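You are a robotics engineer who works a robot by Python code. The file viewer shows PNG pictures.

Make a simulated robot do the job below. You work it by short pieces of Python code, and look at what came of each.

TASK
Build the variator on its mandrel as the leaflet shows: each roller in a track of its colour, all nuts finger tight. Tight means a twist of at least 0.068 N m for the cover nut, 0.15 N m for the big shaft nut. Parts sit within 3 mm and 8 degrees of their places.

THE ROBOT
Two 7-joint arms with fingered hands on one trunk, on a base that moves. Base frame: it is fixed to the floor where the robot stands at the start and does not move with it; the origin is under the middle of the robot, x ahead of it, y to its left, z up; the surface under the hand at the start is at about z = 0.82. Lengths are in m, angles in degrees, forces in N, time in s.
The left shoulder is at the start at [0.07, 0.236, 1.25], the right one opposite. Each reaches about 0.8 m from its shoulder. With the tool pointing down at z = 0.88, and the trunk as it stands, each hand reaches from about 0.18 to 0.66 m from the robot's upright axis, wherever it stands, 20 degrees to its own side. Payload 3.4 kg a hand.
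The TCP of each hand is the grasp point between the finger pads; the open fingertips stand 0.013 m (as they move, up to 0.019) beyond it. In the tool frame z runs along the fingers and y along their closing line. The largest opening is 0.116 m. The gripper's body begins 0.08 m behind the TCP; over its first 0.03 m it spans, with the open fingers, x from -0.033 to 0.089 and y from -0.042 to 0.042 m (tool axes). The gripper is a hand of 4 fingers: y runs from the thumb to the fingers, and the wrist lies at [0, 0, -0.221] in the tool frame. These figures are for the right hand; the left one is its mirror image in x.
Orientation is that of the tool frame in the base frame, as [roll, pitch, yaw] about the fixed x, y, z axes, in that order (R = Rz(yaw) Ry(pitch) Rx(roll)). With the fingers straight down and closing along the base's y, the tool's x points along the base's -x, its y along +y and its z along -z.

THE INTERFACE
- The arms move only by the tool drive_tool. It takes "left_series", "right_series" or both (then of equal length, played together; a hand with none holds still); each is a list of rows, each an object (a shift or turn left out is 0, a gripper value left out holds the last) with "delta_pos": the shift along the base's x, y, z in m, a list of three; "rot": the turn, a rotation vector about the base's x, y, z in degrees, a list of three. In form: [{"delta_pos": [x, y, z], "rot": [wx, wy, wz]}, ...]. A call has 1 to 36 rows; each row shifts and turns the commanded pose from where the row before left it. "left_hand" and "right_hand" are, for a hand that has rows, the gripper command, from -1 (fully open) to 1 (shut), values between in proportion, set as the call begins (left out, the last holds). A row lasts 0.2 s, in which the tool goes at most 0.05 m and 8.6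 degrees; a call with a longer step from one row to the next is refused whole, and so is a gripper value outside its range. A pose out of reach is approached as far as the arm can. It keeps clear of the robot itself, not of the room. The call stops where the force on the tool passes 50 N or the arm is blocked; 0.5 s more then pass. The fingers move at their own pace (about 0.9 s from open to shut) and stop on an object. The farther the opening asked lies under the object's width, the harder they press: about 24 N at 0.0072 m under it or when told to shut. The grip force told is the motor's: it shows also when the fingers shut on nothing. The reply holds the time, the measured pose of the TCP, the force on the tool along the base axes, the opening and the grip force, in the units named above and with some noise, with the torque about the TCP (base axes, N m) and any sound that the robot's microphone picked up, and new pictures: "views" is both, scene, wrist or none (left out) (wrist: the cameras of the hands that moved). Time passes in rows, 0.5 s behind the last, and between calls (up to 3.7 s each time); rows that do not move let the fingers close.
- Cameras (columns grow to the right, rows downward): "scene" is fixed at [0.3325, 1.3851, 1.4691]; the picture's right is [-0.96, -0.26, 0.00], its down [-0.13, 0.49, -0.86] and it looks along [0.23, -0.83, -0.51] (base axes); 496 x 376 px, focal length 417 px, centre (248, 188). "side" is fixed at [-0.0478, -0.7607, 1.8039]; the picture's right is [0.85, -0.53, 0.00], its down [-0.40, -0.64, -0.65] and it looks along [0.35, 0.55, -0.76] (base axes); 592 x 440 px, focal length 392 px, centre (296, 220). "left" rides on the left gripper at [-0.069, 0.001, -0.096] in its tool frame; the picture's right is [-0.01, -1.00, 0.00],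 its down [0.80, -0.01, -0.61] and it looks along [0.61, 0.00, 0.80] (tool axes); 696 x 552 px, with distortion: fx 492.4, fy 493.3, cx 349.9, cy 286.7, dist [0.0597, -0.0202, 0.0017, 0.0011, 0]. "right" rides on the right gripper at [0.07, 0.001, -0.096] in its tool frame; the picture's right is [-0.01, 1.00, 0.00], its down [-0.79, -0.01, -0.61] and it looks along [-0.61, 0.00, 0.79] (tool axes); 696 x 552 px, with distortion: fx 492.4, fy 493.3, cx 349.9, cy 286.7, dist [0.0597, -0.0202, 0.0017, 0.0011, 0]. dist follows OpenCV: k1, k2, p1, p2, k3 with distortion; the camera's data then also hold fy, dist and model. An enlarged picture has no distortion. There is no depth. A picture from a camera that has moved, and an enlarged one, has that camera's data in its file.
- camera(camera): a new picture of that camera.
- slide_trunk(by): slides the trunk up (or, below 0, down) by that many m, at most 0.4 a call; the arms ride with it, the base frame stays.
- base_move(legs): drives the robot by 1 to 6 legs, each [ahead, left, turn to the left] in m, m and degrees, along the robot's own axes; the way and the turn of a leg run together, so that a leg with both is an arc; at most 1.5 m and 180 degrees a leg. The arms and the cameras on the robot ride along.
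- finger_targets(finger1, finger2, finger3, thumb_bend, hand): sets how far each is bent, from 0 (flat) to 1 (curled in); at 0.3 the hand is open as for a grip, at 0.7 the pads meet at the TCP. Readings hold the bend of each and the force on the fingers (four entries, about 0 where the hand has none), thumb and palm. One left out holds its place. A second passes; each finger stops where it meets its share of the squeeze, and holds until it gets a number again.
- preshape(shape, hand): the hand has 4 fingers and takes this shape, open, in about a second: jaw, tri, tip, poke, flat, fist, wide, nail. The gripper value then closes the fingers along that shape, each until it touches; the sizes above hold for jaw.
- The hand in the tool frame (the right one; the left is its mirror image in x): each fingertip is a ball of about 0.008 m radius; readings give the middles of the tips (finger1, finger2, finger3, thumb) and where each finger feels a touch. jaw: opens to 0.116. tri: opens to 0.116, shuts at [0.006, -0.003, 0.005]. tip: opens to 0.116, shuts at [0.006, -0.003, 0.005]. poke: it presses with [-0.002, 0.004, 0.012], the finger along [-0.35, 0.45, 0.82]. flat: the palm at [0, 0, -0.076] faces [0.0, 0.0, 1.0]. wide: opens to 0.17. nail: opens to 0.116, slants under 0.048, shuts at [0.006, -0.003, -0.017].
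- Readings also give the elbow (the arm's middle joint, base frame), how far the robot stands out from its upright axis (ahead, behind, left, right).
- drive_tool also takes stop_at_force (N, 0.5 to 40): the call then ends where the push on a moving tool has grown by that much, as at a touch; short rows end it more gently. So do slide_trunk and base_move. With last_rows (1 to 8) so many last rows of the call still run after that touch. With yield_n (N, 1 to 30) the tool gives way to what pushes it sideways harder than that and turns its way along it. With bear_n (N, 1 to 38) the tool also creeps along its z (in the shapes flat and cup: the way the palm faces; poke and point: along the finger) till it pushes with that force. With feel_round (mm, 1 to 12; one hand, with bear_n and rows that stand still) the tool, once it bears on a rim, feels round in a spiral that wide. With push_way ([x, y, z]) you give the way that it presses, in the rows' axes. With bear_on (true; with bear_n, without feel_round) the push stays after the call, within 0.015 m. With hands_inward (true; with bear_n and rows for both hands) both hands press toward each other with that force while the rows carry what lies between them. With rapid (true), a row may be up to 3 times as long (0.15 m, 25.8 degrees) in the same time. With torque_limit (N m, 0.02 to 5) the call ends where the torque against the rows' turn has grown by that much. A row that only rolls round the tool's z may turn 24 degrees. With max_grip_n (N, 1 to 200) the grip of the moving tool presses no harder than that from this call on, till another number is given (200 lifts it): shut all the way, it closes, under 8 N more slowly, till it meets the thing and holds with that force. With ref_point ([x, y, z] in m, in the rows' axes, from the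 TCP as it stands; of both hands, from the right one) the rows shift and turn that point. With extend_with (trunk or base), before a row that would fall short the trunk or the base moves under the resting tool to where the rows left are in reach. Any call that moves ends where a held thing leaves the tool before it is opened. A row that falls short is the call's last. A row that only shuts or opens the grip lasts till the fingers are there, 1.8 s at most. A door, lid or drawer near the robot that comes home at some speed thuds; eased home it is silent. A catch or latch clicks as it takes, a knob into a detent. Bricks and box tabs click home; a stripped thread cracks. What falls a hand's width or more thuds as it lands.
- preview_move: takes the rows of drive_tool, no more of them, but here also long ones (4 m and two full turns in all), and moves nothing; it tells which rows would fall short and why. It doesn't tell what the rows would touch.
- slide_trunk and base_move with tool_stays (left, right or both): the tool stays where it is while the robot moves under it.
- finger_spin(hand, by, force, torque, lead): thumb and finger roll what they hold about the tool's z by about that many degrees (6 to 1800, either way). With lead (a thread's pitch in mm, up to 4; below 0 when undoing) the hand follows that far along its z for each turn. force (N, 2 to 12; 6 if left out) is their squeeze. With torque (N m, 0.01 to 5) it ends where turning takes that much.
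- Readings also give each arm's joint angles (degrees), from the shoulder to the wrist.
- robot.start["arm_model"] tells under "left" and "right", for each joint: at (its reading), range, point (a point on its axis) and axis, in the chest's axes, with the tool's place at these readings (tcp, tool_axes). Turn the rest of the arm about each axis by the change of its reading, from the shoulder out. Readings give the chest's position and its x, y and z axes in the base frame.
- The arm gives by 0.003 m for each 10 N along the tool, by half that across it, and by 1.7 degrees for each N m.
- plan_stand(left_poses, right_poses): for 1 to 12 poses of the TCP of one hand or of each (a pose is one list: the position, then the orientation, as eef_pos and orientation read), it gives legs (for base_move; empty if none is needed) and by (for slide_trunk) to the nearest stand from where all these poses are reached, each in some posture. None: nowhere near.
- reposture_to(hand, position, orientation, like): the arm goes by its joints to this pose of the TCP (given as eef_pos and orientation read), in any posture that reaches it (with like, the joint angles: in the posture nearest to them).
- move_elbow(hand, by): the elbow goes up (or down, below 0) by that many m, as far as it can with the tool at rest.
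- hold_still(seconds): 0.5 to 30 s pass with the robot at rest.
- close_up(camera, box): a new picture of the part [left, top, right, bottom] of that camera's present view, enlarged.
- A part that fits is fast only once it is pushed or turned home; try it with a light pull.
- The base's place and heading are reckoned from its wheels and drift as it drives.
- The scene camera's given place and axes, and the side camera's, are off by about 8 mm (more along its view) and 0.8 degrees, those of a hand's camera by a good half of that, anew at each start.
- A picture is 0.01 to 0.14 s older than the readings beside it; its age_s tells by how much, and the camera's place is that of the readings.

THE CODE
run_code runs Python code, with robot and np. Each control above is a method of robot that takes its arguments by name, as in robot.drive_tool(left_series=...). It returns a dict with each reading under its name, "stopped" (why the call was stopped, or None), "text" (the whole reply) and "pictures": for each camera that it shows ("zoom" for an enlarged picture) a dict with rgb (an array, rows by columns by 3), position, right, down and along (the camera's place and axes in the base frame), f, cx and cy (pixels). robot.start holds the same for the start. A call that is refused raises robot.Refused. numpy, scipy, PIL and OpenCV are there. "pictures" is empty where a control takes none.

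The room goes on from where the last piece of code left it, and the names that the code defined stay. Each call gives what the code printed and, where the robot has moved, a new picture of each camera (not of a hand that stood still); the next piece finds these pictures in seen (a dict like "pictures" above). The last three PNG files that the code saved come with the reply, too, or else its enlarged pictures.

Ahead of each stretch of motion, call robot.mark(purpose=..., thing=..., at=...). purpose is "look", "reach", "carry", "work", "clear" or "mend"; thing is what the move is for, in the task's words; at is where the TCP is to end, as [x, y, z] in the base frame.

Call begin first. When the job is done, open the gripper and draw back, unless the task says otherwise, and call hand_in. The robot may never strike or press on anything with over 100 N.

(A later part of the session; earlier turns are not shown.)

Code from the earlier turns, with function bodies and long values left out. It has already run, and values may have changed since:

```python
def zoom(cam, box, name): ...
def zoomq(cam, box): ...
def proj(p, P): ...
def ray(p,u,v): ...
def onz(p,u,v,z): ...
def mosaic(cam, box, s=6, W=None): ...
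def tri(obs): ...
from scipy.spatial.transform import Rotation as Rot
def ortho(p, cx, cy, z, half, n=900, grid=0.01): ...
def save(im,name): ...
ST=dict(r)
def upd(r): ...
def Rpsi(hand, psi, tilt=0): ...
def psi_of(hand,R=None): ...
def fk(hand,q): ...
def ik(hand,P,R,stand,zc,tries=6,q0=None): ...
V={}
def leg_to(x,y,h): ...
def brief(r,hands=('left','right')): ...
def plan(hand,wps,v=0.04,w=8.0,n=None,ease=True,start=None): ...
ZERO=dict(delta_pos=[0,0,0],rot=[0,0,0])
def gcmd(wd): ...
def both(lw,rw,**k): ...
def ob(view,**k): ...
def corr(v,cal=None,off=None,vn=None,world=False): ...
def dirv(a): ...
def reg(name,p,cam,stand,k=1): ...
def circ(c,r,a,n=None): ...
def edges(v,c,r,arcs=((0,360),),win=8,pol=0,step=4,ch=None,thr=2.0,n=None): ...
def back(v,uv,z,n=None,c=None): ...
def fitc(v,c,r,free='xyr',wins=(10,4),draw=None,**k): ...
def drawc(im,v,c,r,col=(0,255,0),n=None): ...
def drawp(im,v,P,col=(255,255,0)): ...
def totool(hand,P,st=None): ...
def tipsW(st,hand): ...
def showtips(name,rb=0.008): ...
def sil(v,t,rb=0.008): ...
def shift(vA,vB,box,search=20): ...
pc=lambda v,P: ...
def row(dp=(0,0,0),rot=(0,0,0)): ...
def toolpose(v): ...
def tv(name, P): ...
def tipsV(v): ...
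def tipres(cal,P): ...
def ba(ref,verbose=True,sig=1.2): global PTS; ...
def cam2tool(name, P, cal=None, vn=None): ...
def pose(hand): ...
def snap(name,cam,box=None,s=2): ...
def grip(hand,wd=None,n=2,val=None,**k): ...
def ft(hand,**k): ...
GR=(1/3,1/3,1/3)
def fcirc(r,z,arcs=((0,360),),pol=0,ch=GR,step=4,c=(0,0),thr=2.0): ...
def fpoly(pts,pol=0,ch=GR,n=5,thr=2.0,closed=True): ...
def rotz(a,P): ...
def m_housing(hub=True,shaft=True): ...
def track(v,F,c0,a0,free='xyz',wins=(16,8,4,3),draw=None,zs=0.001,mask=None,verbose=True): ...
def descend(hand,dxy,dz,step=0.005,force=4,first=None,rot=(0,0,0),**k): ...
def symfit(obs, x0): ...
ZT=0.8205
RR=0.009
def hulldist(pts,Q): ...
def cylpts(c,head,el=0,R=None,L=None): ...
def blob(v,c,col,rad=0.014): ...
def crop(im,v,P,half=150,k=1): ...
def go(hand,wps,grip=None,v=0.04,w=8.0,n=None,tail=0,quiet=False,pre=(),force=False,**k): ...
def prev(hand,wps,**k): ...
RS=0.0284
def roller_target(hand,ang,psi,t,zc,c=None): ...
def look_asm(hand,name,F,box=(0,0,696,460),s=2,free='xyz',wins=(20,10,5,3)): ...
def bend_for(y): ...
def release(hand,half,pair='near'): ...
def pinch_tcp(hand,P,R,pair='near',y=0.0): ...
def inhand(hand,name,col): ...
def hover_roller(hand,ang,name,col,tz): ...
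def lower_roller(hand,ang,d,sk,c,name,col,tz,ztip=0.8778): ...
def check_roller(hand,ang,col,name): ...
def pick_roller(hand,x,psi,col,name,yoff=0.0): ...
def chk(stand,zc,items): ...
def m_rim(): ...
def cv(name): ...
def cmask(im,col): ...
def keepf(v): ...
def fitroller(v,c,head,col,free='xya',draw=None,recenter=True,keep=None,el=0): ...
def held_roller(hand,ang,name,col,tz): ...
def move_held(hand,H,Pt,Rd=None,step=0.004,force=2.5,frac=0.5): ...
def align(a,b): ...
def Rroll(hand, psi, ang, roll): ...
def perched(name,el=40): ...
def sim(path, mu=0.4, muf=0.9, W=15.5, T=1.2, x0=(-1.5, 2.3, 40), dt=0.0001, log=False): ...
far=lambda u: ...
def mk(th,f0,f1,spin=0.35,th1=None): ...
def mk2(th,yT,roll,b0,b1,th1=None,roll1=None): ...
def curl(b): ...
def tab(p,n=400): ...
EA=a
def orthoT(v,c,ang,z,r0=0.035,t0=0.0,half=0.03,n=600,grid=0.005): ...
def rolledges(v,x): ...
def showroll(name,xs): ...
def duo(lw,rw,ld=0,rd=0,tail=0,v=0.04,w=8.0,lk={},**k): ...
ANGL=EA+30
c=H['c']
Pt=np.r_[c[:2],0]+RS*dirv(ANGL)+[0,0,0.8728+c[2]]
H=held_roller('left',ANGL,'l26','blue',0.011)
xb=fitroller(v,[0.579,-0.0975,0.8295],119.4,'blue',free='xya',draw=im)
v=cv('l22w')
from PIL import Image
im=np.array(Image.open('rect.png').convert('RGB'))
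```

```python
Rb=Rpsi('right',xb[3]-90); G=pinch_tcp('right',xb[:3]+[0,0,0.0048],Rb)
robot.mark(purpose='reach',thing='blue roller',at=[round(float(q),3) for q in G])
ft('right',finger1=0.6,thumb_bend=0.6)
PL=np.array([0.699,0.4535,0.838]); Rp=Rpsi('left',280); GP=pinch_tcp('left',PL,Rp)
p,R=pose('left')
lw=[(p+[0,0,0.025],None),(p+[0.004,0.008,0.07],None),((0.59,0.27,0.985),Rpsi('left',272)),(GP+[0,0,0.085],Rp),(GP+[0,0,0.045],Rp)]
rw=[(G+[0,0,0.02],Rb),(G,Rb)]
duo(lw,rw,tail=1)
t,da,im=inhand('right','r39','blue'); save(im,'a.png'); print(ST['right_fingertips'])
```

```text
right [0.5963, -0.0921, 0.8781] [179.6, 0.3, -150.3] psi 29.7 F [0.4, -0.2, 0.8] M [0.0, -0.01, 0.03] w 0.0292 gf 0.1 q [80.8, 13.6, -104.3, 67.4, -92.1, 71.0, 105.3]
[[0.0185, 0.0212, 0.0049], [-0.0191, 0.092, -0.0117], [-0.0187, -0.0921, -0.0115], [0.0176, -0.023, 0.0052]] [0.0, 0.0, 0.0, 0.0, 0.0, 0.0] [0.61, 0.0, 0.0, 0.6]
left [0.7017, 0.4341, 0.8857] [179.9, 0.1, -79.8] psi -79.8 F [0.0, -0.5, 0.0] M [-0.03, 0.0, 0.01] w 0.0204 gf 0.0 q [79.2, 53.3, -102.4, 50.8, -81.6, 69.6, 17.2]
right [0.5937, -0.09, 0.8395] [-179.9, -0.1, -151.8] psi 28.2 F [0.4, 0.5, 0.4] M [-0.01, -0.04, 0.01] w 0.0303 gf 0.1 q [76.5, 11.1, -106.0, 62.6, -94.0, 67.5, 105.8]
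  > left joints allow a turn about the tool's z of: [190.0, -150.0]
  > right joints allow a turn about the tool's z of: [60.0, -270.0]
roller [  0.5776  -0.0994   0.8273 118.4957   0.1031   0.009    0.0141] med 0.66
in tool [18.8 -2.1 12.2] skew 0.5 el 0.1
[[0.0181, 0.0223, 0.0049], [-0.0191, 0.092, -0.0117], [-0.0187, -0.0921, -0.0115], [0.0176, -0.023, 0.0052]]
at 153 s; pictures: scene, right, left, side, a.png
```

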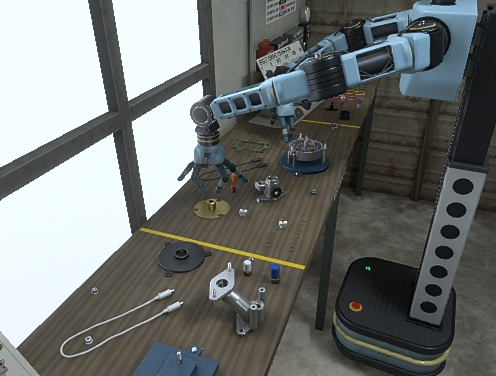

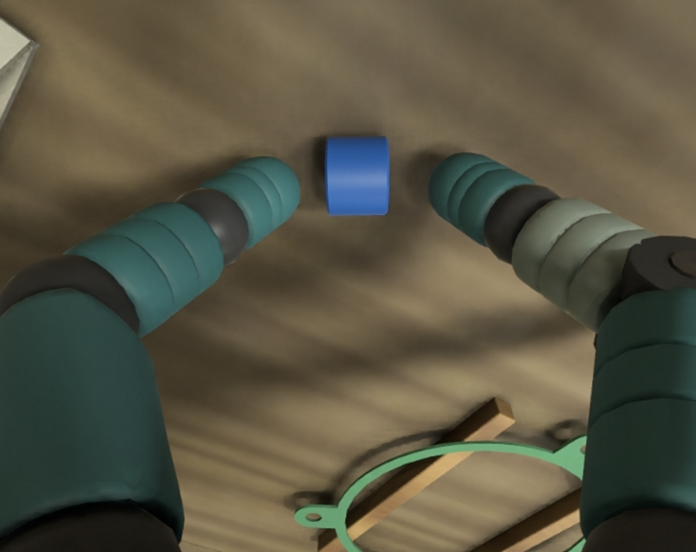

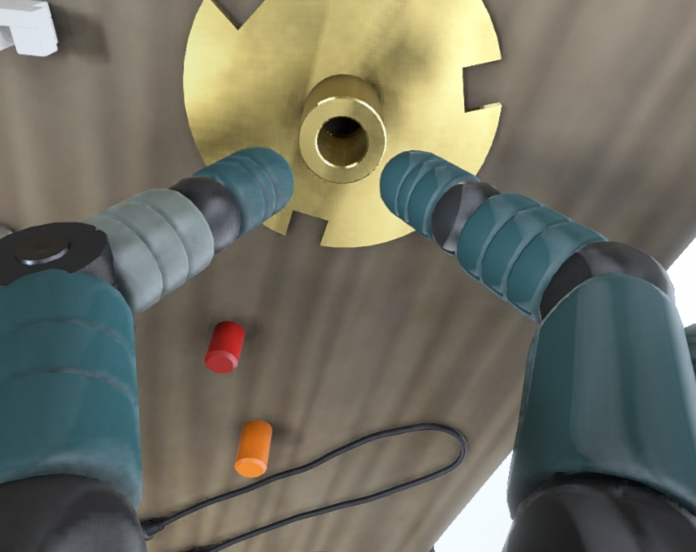

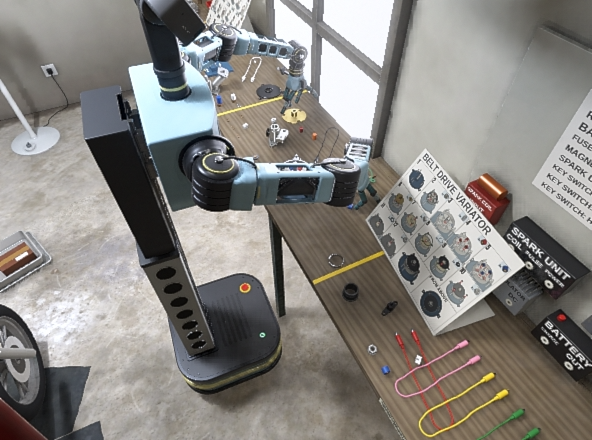

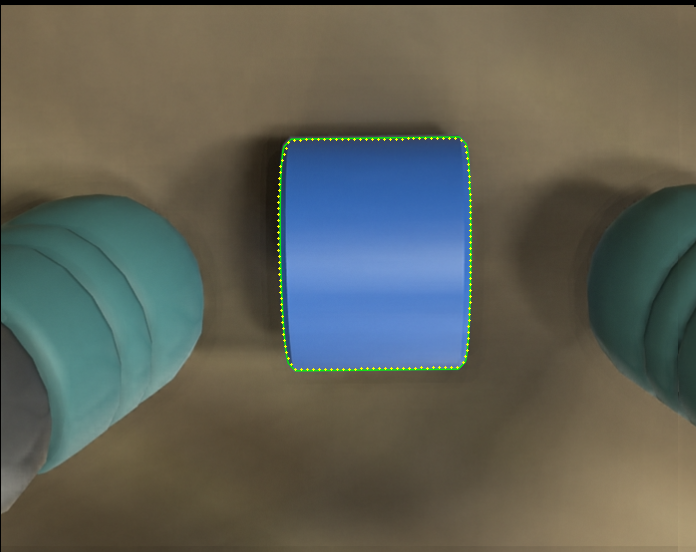

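```python
p,R=pose('right')
upd(robot.drive_tool(right_series=[row(R.apply([0.0002,-0.0015,0]))]))
ft('right',finger1=0.693,thumb_bend=0.675)
tR,daR,im=inhand('right','r40','blue'); save(im,'a.png'); tzR=toolpose(V['r40'])[0][2]-(ZT+RR); print(tzR)
```

```text
right [0.593, -0.0935, 0.8397] [-179.9, -0.1, -151.8] psi 28.2 F [0.1, 0.4, 1.1] M [-0.04, 0.03, -0.01] w 0.01 gf 7.7 q [76.5, 11.3, -106.0, 62.5, -93.9, 67.5, 105.5]
  > right_touch: [[0.0186, 0.0062, 0.0062], -, -, [0.0189, -0.0084, 0.0045]]
[[0.0189, 0.0106, 0.0055], [-0.0191, 0.092, -0.0117], [-0.0187, -0.0921, -0.0115], [0.0199, -0.0139, 0.0051]] [7.7, 0.0, 0.0, 0.0, 7.6, 0.1] [0.67, 0.0, 0.0, 0.67]
roller [  0.5766  -0.1018   0.8267 115.0702   1.5683   0.009    0.0141] med 0.34
in tool [19.3 -1.7 12.1] skew -3.0 el 1.6
0.009243885134621488
at 155 s; pictures: scene, right, side, a.png
```

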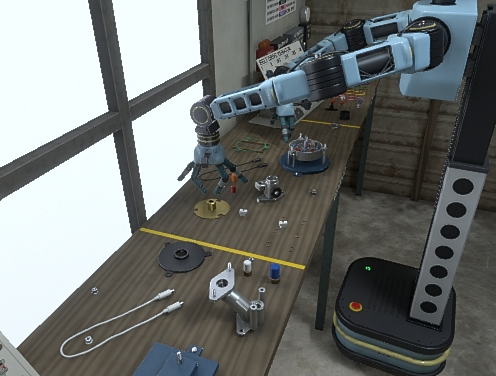

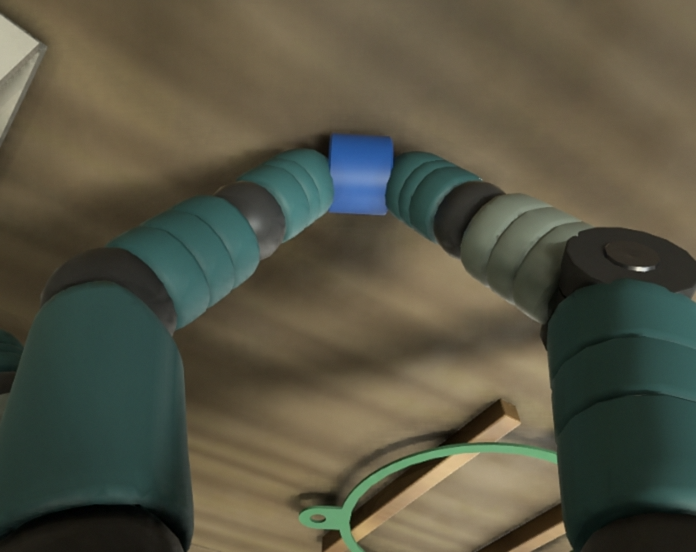

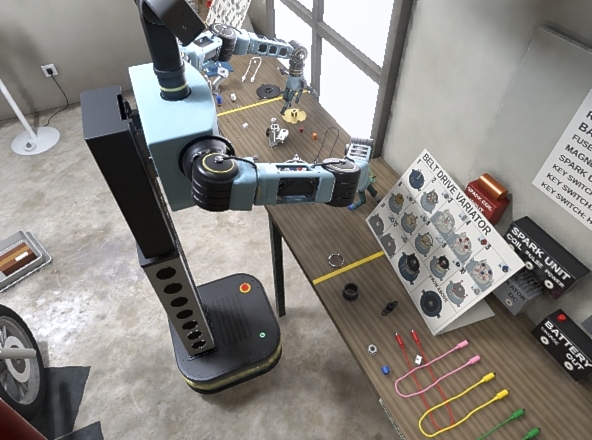

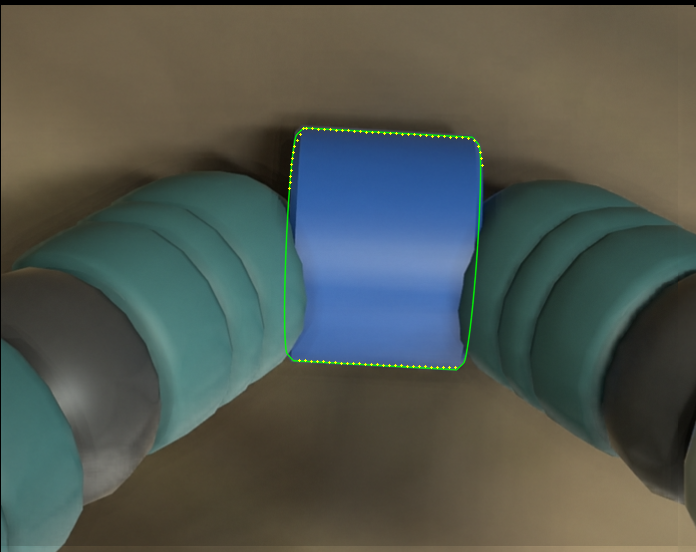

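```python
snap('l28','left',[116,0,580,276],s=3); v=cv('l28'); save(v['rgb'],'a.png'); save(ortho(v,0.699,0.4535,0.8235,0.06,n=900),'b.png')
```

```text
at 155 s; pictures: a.png, b.png
```

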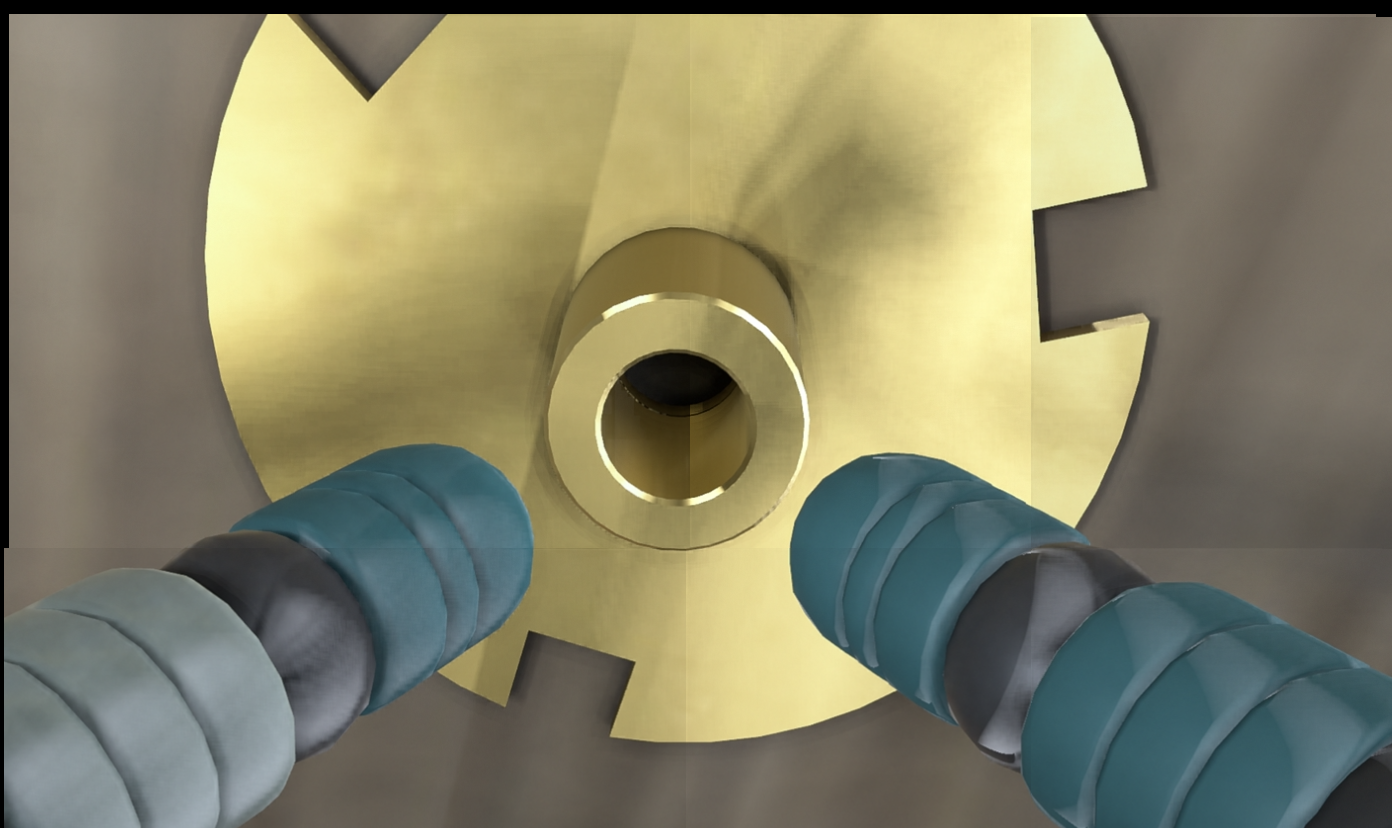

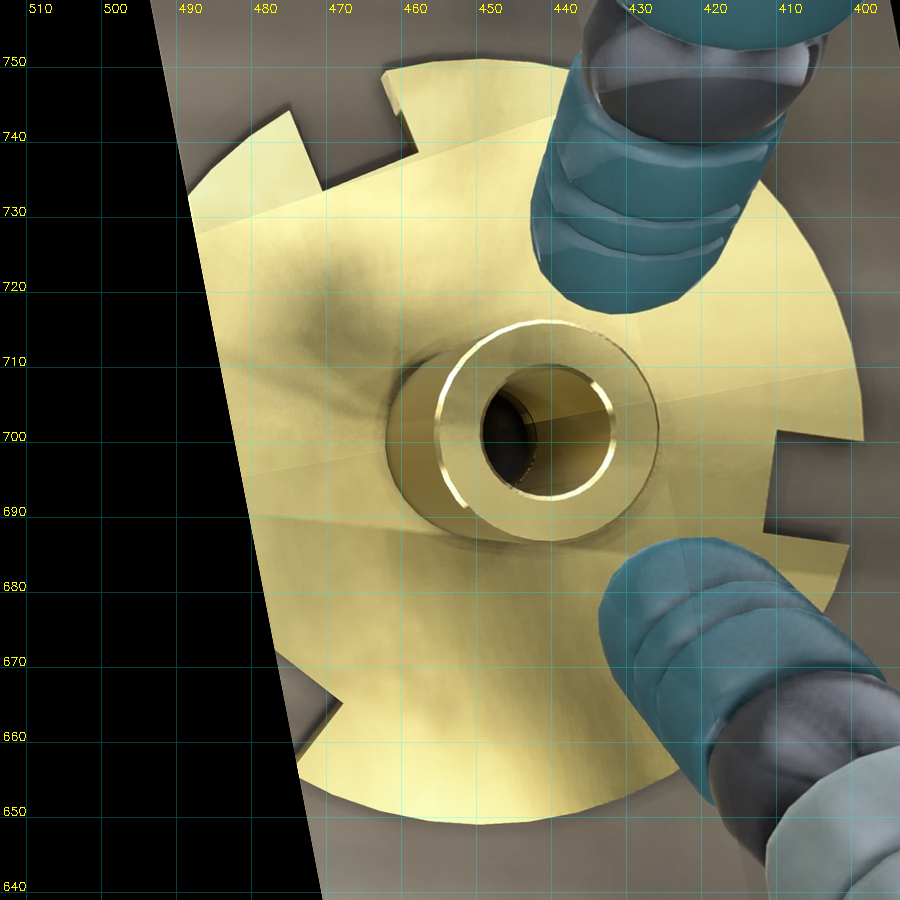

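```python
YB=(1,1,-2)
def m_plate(R=0.051,rn=0.0386,wn=0.00685,hb=0.0228,rb=0.0126,boss=True,pol=-1):
    F=[fcirc(R,0,arcs=[(10+120*k,110+120*k) for k in range(3)],pol=pol,ch=YB,step=4,thr=6)]
    for k in range(3):
        f=fpoly(rotz(120*k,[[0.0505,wn,0],[rn,wn,0],[rn,-wn,0],[0.0505,-wn,0]]),pol=0,ch=GR,n=7,closed=False,thr=6); F.append(f)
    if boss: F+= [fcirc(rb,hb,step=10,thr=3),fcirc(0.0073,hb,step=15,thr=4)]
    return F
im=v['rgb'].copy()
cP,aP=track(v,m_plate(boss=False),[0.700,0.4494,0.8235],22.3,free='xya',draw=im)
print(fitc(v,[cP[0],cP[1],0.846],0.0127,free='zr',draw=im), fitc(v,[cP[0],cP[1],0.846],0.0072,free='zr',draw=im),fitc(v,cP,0.051,free='r',ch=YB,pol=-1))
save(im,'a.png')
```

```text
track [ 0.7001  0.4494  0.8235 22.2693] inl 77/93 med 0.49
(array([0.7001, 0.4494, 0.8459, 0.0127]), 0.0919977412269582, 69) (array([0.7001, 0.4494, 0.8463, 0.0074]), 0.12082214011229506, 82) (array([0.7001, 0.4494, 0.8235, 0.051 ]), 0.033398464220166235, 41)
at 155 s; pictures: a.png
```

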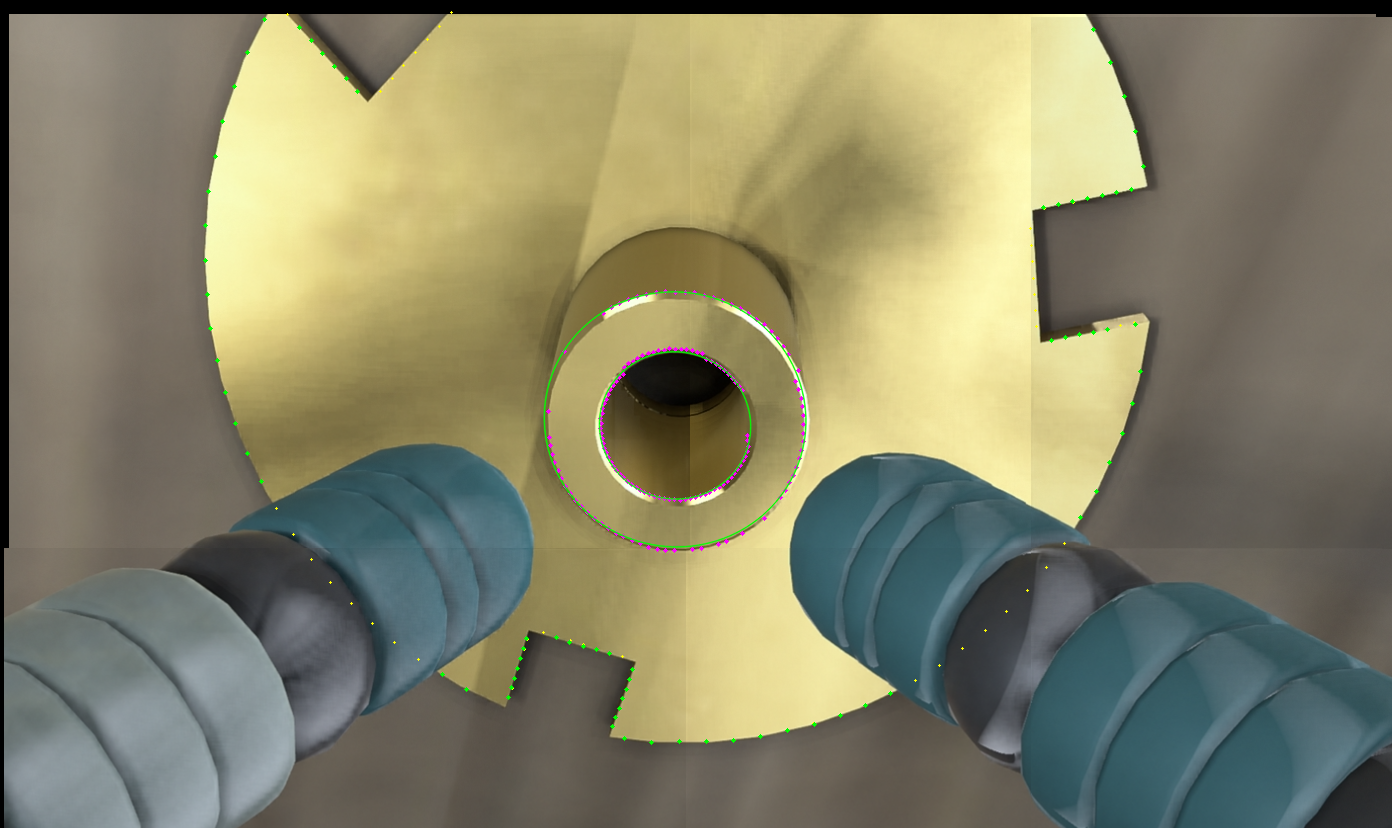

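```python
PL=np.array([0.7003,0.4494,0.8385]); Rp=Rpsi('left',280); GP=pinch_tcp('left',PL,Rp)
robot.mark(purpose='reach',thing='ramp plate',at=[round(float(q),3) for q in GP])
ft('left',finger1=0.565,thumb_bend=0.565)
ANG=EA+150; tRv=np.array([0.0193,-0.0016,0.010])
TR,RR_=roller_target('right',ANG,ANG-180-daR,tRv,0.873)
robot.mark(purpose='carry',thing='blue roller',at=[round(float(q),3) for q in TR])
p,R=pose('right')
rw=[(p+[0,0,0.035],None),(p+[-0.02,0.035,0.105],None),(TR+[0.012,-0.02,0.072],RR_),(TR+[0,0,0.052],RR_),(TR+[0,0,0.022],RR_)]
lw=[(GP+[0,0,0.022],Rp),(GP,Rp)]
duo(lw,rw,tail=1)
H=held_roller('right',ANG,'r41','blue',0.010)
snap('l29','left',[116,0,580,276],s=3); v=cv('l29'); im=v['rgb'].copy()
c2,a2=track(v,m_plate(hb=0.0225,rb=0.0127),[0.700,0.4494,0.8235],22.3,free='xya',draw=im); print(tv('l29',c2+[0,0,0.015]),ST['left_fingertips']); save(im,'b.png')
```

```text
left [0.702, 0.435, 0.8856] [180.0, 0.1, -79.8] psi -79.8 F [0.7, -0.5, 0.1] M [0.0, -0.02, -0.03] w 0.0406 gf 0.1 q [79.3, 53.3, -102.5, 51.1, -81.7, 69.6, 17.4]
  > right_touch: [[0.0187, 0.0067, 0.0061], -, -, [0.0192, -0.0074, 0.0049]]
[[-0.0194, 0.0282, 0.0043], [0.0194, 0.0923, -0.0104], [0.0194, -0.0919, -0.0116], [-0.0186, -0.0276, 0.0052]] [0.1, 0.0, 0.0, 0.1, 0.0, 0.1] [0.56, 0.0, 0.01, 0.56]
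left [0.7026, 0.4301, 0.8432] [180.0, 0.1, -79.8] psi -79.8 F [-0.1, 0.9, 0.7] M [0.02, 0.0, 0.0] w 0.0406 gf 0.1 q [73.4, 48.2, -101.7, 43.3, -79.9, 65.4, 14.6]
right [0.4739, 0.0957, 0.9051] [-179.8, 0.0, -152.6] psi 27.4 F [-0.7, -1.1, 0.0] M [-0.04, -0.02, -0.02] w 0.0101 gf 7.9 q [82.3, -5.5, -104.7, 81.7, -96.1, 75.2, 141.3]
  > right_touch: [[0.0197, 0.0065, 0.006], -, -, [0.0187, -0.0078, 0.0046]]
  > left joints allow a turn about the tool's z of: [180.0, -160.0]
  > right joints allow a turn about the tool's z of: [30.0, -310.0]
track [ 0.4824  0.0985  0.0001 54.3721] inl 76/100 med 0.51
roller [  0.4567   0.0882   0.893  294.8585   0.621    0.009    0.0141] med 0.38
in tool [20.1 -1.3 10. ] track frame [ 0.0287 -0.0011  0.8951] skew 0.5 el 0.6
track [ 0.7002  0.4505  0.8235 22.1672] inl 73/107 med 0.97
[-0.0206 -0.0005  0.0052] [[-0.0194, 0.0282, 0.0043], [0.0194, 0.0923, -0.0104], [0.0194, -0.0919, -0.0116], [-0.0186, -0.0276, 0.0052]]
at 159 s; pictures: scene, right, left, side, a.png, b.png
```

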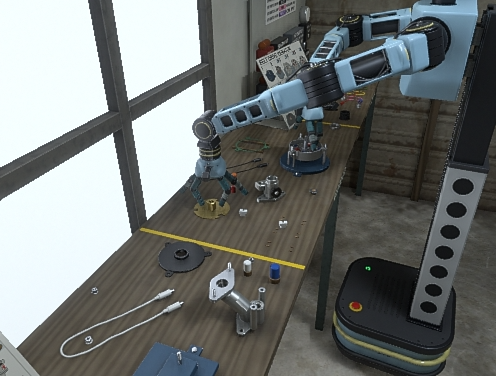

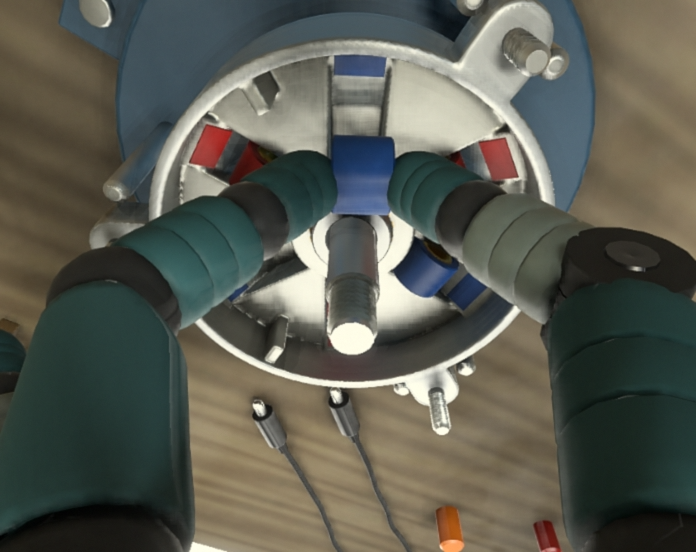

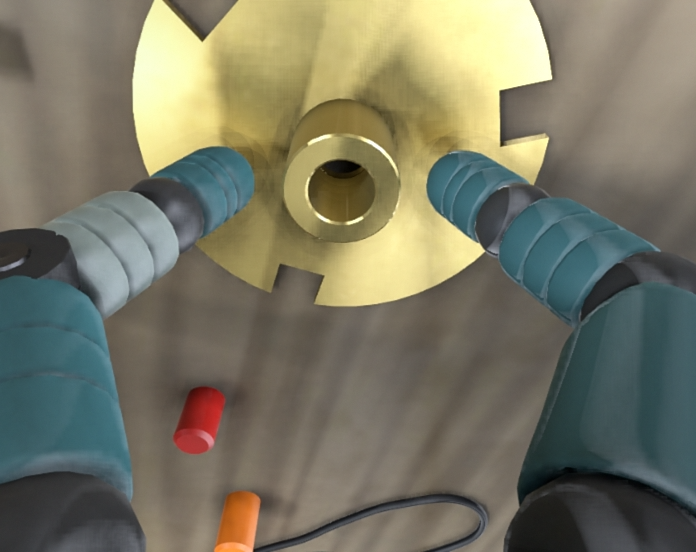

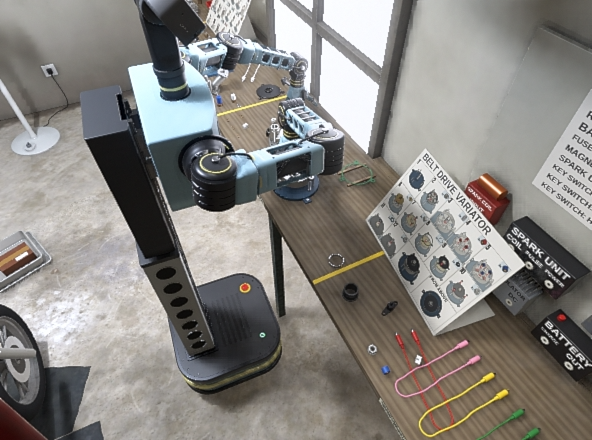

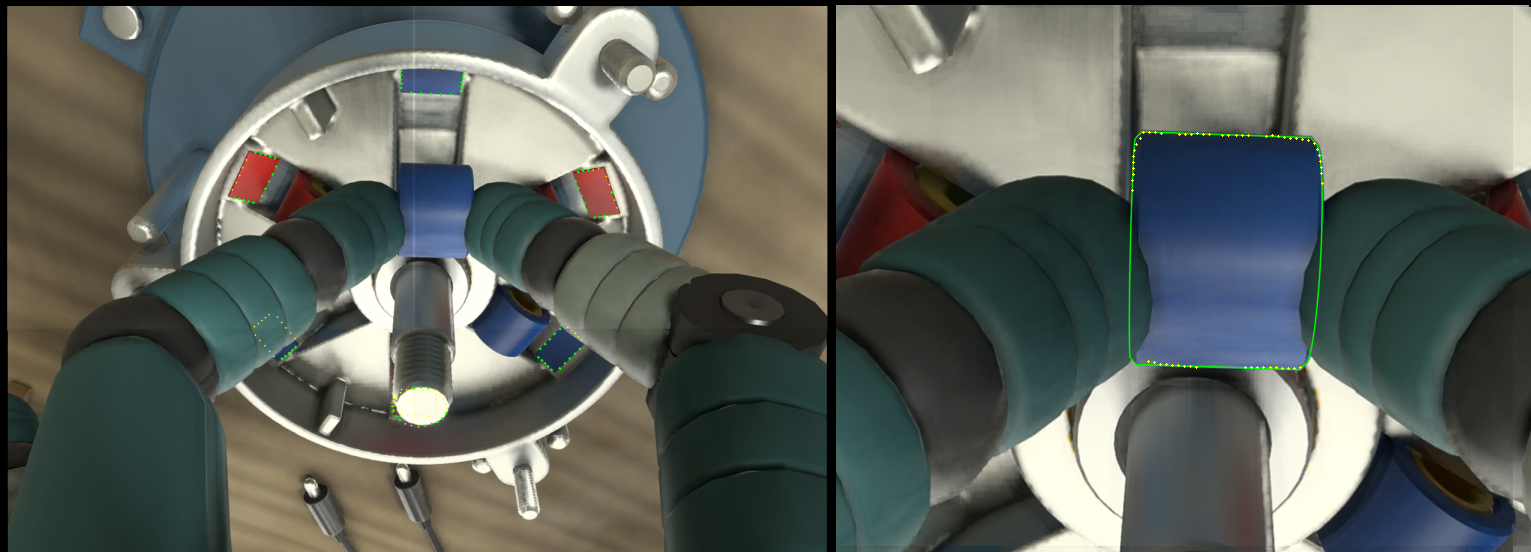

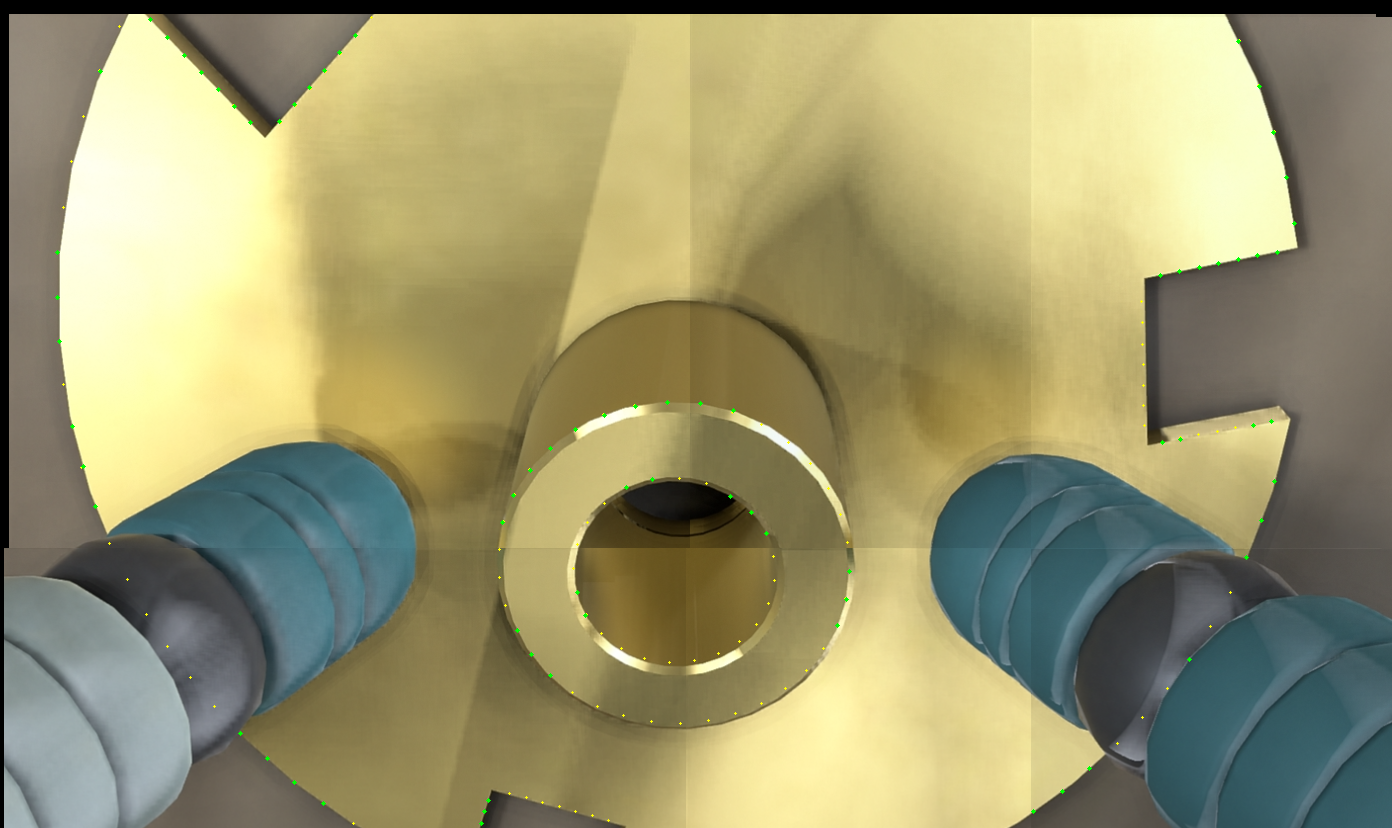

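```python
def held_rows(H,Pt,Rd=None,step=0.004,frac=0.5):
    Rd=Rd or Rot.identity(); rv=np.degrees(Rd.as_rotvec()); D=Pt-H['P']; arm=H['p']-H['P']
    n=max(1,int(np.ceil(abs(D[2])/step)),int(np.ceil(np.linalg.norm(rv)/3))); m=max(1,int(round(n*frac)),int(np.ceil(np.linalg.norm(rv)/4))); rows=[]; last=np.zeros(3); la=0
    for i in range(1,n+1):
        a=min(1,i/m); cur=np.r_[D[:2]*a,D[2]*i/n]+Rot.from_rotvec(np.radians(rv)*a).apply(arm)-arm
        rows.append(row(cur-last,rv*(a-la))); last=cur; la=a
    return rows
c=H['c']; Pt=np.r_[c[:2],0]+RS*dirv(ANG)+[0,0,0.8735+c[2]]
rr=held_rows(H,Pt,Rot.from_euler('z',-0.5,degrees=True)); p,R=pose('left')
lr=[row(R.apply([-0.0015,-0.0005,0]))]+[ZERO]*(len(rr)-1)
r=upd(robot.drive_tool(right_series=rr,left_series=lr,stop_at_force=2.5)); brief(r,('left','right')); print(r['right_finger forces'])
H=held_roller('right',ANG,'r42','blue',0.010); print('tips',rotz(-ANG,tipsV(V['r42z'])-H['c'])[[0,3]].round(4).tolist())
```

```text
STOPPED: stopped in row 6 (right hand): the force on the tool changed by as much as was asked; the commanded pose now lies on the row's line, as far along as the tool got
left [0.7028, 0.431, 0.8439] [179.9, 0.1, -79.8] psi -79.8 F [0.0, 1.0, 0.0] M [0.01, 0.03, -0.01] w 0.0406 gf 0.0 q [73.3, 48.0, -101.6, 42.8, -79.8, 65.4, 14.2]
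right [0.4752, 0.0958, 0.8879] [-179.8, -0.1, -153.2] psi 26.8 F [0.4, -0.7, 0.4] M [-0.03, -0.01, 0.0] w 0.0116 gf 3.8 q [80.5, -6.0, -106.1, 79.8, -97.2, 73.7, 140.9]
  > right_touch: [[0.0183, 0.0057, 0.0047], -, -, [0.0179, -0.008, 0.0046]]
  > left joints allow a turn about the tool's z of: [180.0, -160.0]
  > right joints allow a turn about the tool's z of: [30.0, -310.0]
  > stopped in row 6 (right hand): the force on the tool changed by as much as was asked; the commanded pose now lies on the row's line, as far along as the tool got
[3.2, 0.1, 0.0, 0.0, 3.5, 0.1]
track [ 0.4824  0.0991 -0.0001 54.3721] inl 81/97 med 0.59
roller [  0.4594   0.0877   0.8751 300.2418  -1.8335   0.009    0.0141] med 0.32
in tool [19.2 -1.6 10. ] track frame [0.0269 0.001  0.8777] skew 5.9 el -1.8
tips [[0.0272, -0.0127, 0.8832], [0.0242, 0.0135, 0.8828]]
at 161 s; pictures: scene, right, side, a.png
```

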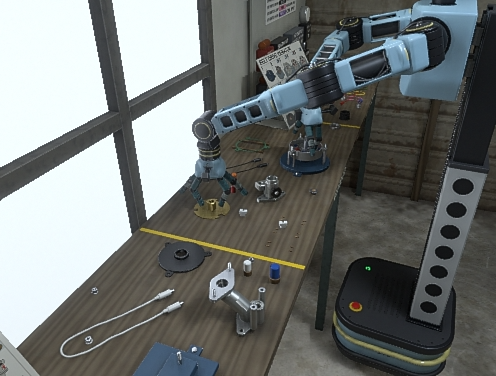

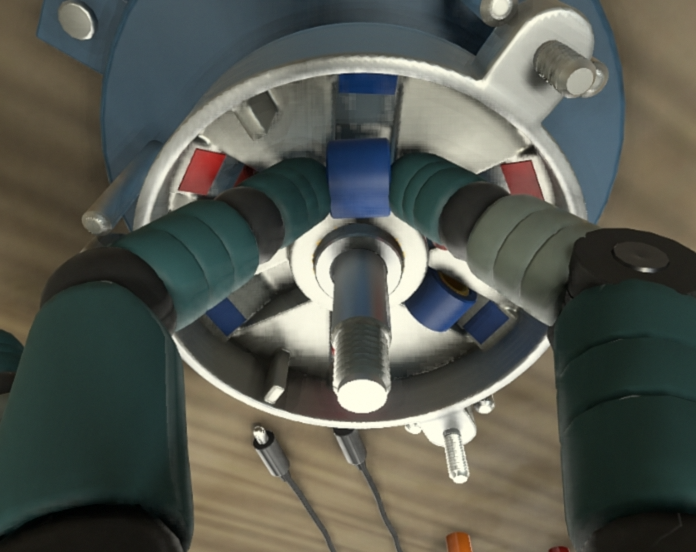

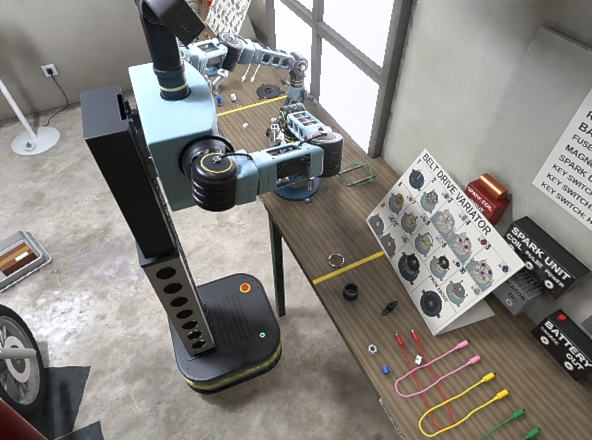

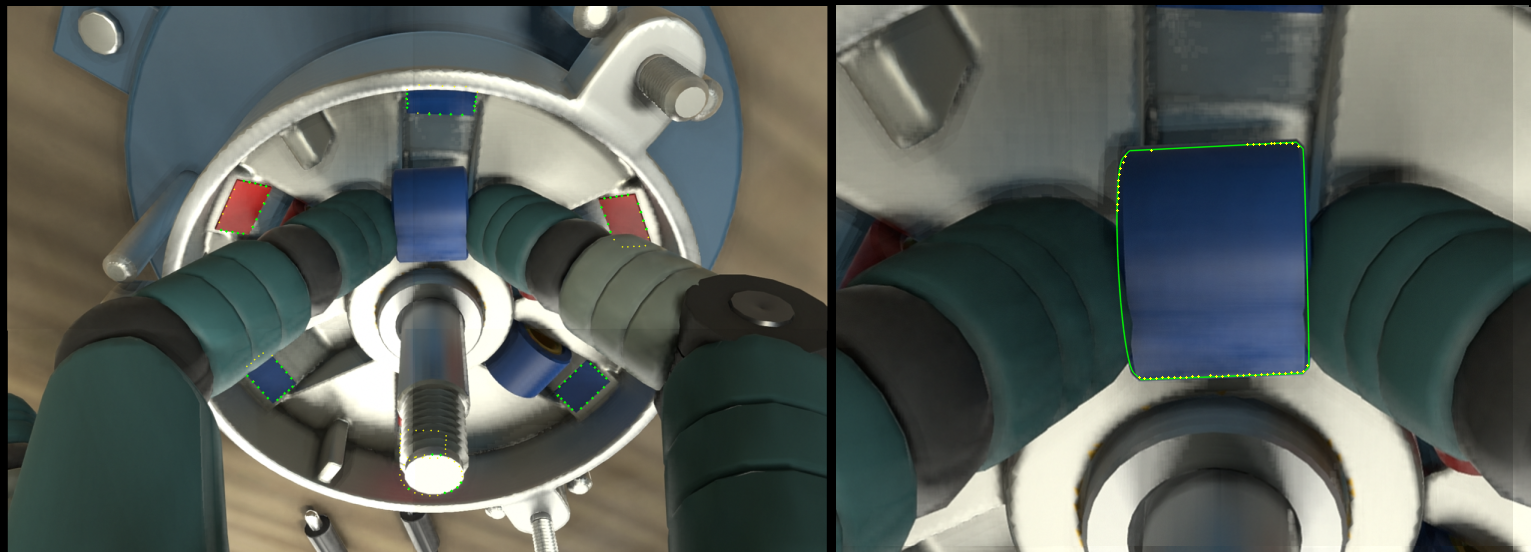

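```python
print(ST['right_fingertips'],ST['right_bend'])
c=H['c']; Pt=np.r_[c[:2],0]+RS*dirv(ANG)+[0,0,H['P'][2]+0.0003]
rr=held_rows(H,Pt,Rot.from_euler('z',-5.3,degrees=True),frac=1)
r=upd(robot.drive_tool(right_series=rr+[ZERO])); brief(r,('right',)); print(r['right_finger forces'],ST['right_fingertips'])
H=held_roller('right',ANG,'r43','blue',0.010); print('tips',rotz(-ANG,tipsV(V['r43z'])-H['c'])[[0,3]].round(4).tolist())
```

```text
[[0.019, 0.012, 0.0045], [-0.0191, 0.092, -0.0117], [-0.0187, -0.0921, -0.0115], [0.0171, -0.0143, 0.005]] [0.67, 0.0, 0.0, 0.66]
right [0.4728, 0.094, 0.8886] [-179.7, -0.2, -158.4] psi 21.6 F [0.7, -0.6, -0.2] M [-0.02, 0.0, -0.01] w 0.0105 gf 6.1 q [80.4, -5.7, -105.9, 80.1, -97.3, 74.0, 146.3]
  > right_touch: [[0.0175, 0.0044, 0.0051], -, -, [0.018, -0.0088, 0.0042]]
  > right joints allow a turn about the tool's z of: [30.0, -310.0]
[5.9, 0.1, 0.0, 0.0, 5.9, 0.1] [[0.0193, 0.0116, 0.0054], [-0.0191, 0.092, -0.0117], [-0.0187, -0.0921, -0.0115], [0.0191, -0.0156, 0.0045]]
track [ 0.4813  0.099   0.0001 54.3721] inl 79/94 med 0.47
roller [  0.4567   0.0874   0.8764 294.2579  -4.296    0.009    0.0141] med 0.39
in tool [18.9 -2.2 10. ] track frame [0.0281 0.0004 0.8781] skew -0.1 el -4.3
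tips [[0.0278, -0.0134, 0.8827], [0.0289, 0.0137, 0.8837]]
at 161 s; pictures: scene, right, side, a.png
```

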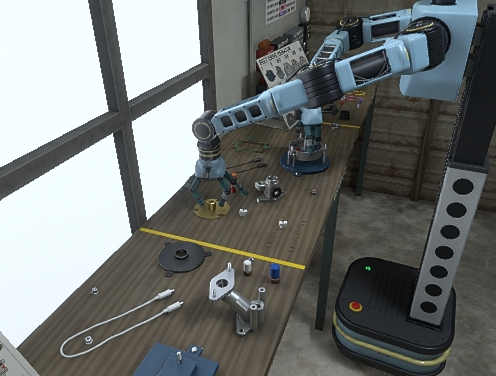

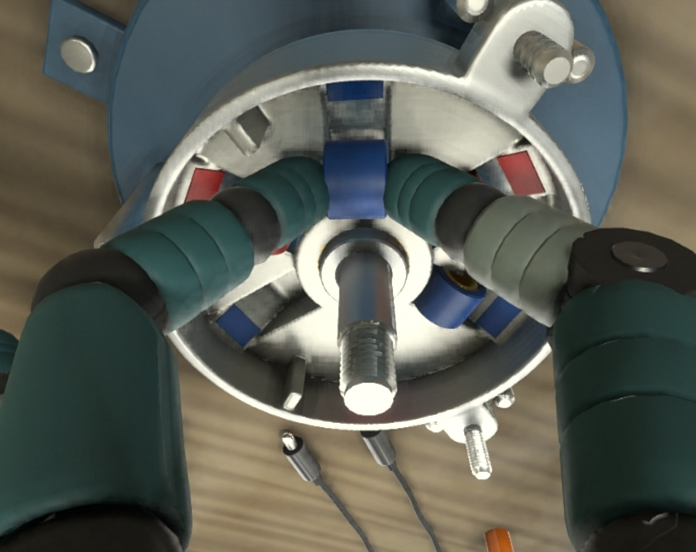

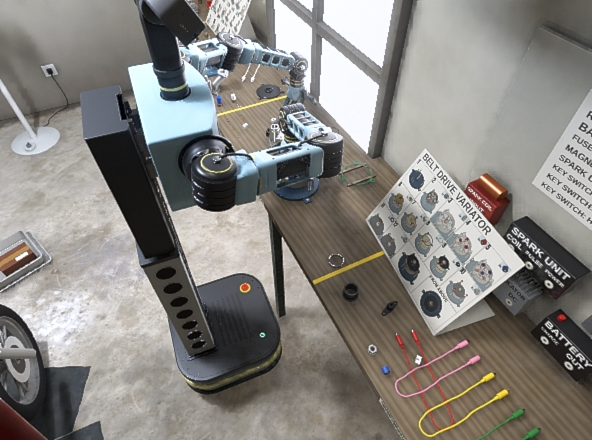

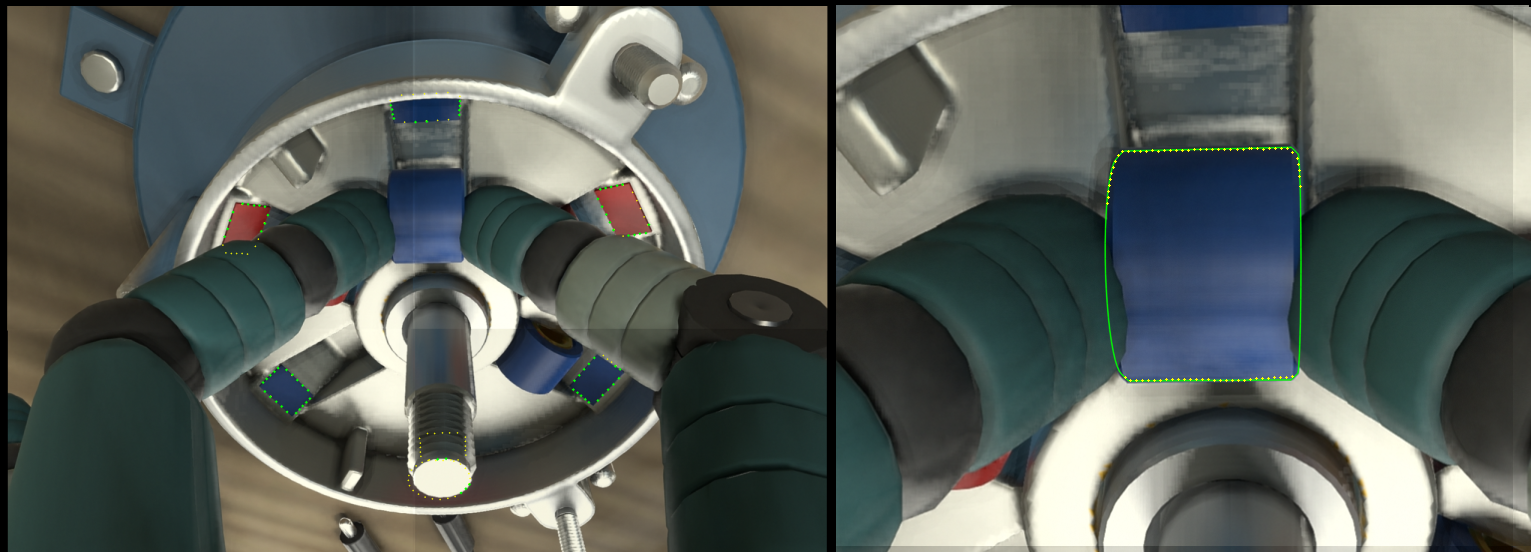

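```python
r=descend('right',rotz(ANG,[0.0003,-0.0006,0]),-0.0048,step=0.0016,force=3)
H=held_roller('right',ANG,'r44','blue',0.010); print('tips',rotz(-ANG,tipsV(V['r44z'])-H['c'])[[0,3]].round(4).tolist())
```

```text
STOPPED: stopped in row 3 (right hand): the force on the tool changed by as much as was asked; the commanded pose now lies on the row's line, as far along as the tool got
right [0.4731, 0.0928, 0.887] [-179.8, -0.2, -158.5] psi 21.5 F [0.3, -0.9, -0.4] M [-0.04, 0.04, 0.04] w 0.0104 gf 6.6 q [80.2, -5.6, -106.1, 80.2, -97.5, 73.8, 146.4]
  > right_touch: [[0.0187, 0.0078, 0.0056], -, -, [0.0196, -0.0057, 0.0077]]
  > right joints allow a turn about the tool's z of: [30.0, -310.0]
  > stopped in row 3 (right hand): the force on the tool changed by as much as was asked; the commanded pose now lies on the row's line, as far along as the tool got
[6.6, 0.1, 0.0, 0.1, 7.1, 0.0]
track [ 0.4823  0.0985  0.0006 54.3721] inl 79/91 med 0.70
roller [  0.4566   0.088    0.8732 290.6236   9.1937   0.009    0.0141] med 0.41
in tool [19.5 -0.2 10. ] track frame [ 0.0294 -0.0011  0.876 ] skew -3.7 el 9.2
tips [[0.0279, -0.0151, 0.8789], [0.0289, 0.0106, 0.8796]]
at 163 s; pictures: scene, side, a.png
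```

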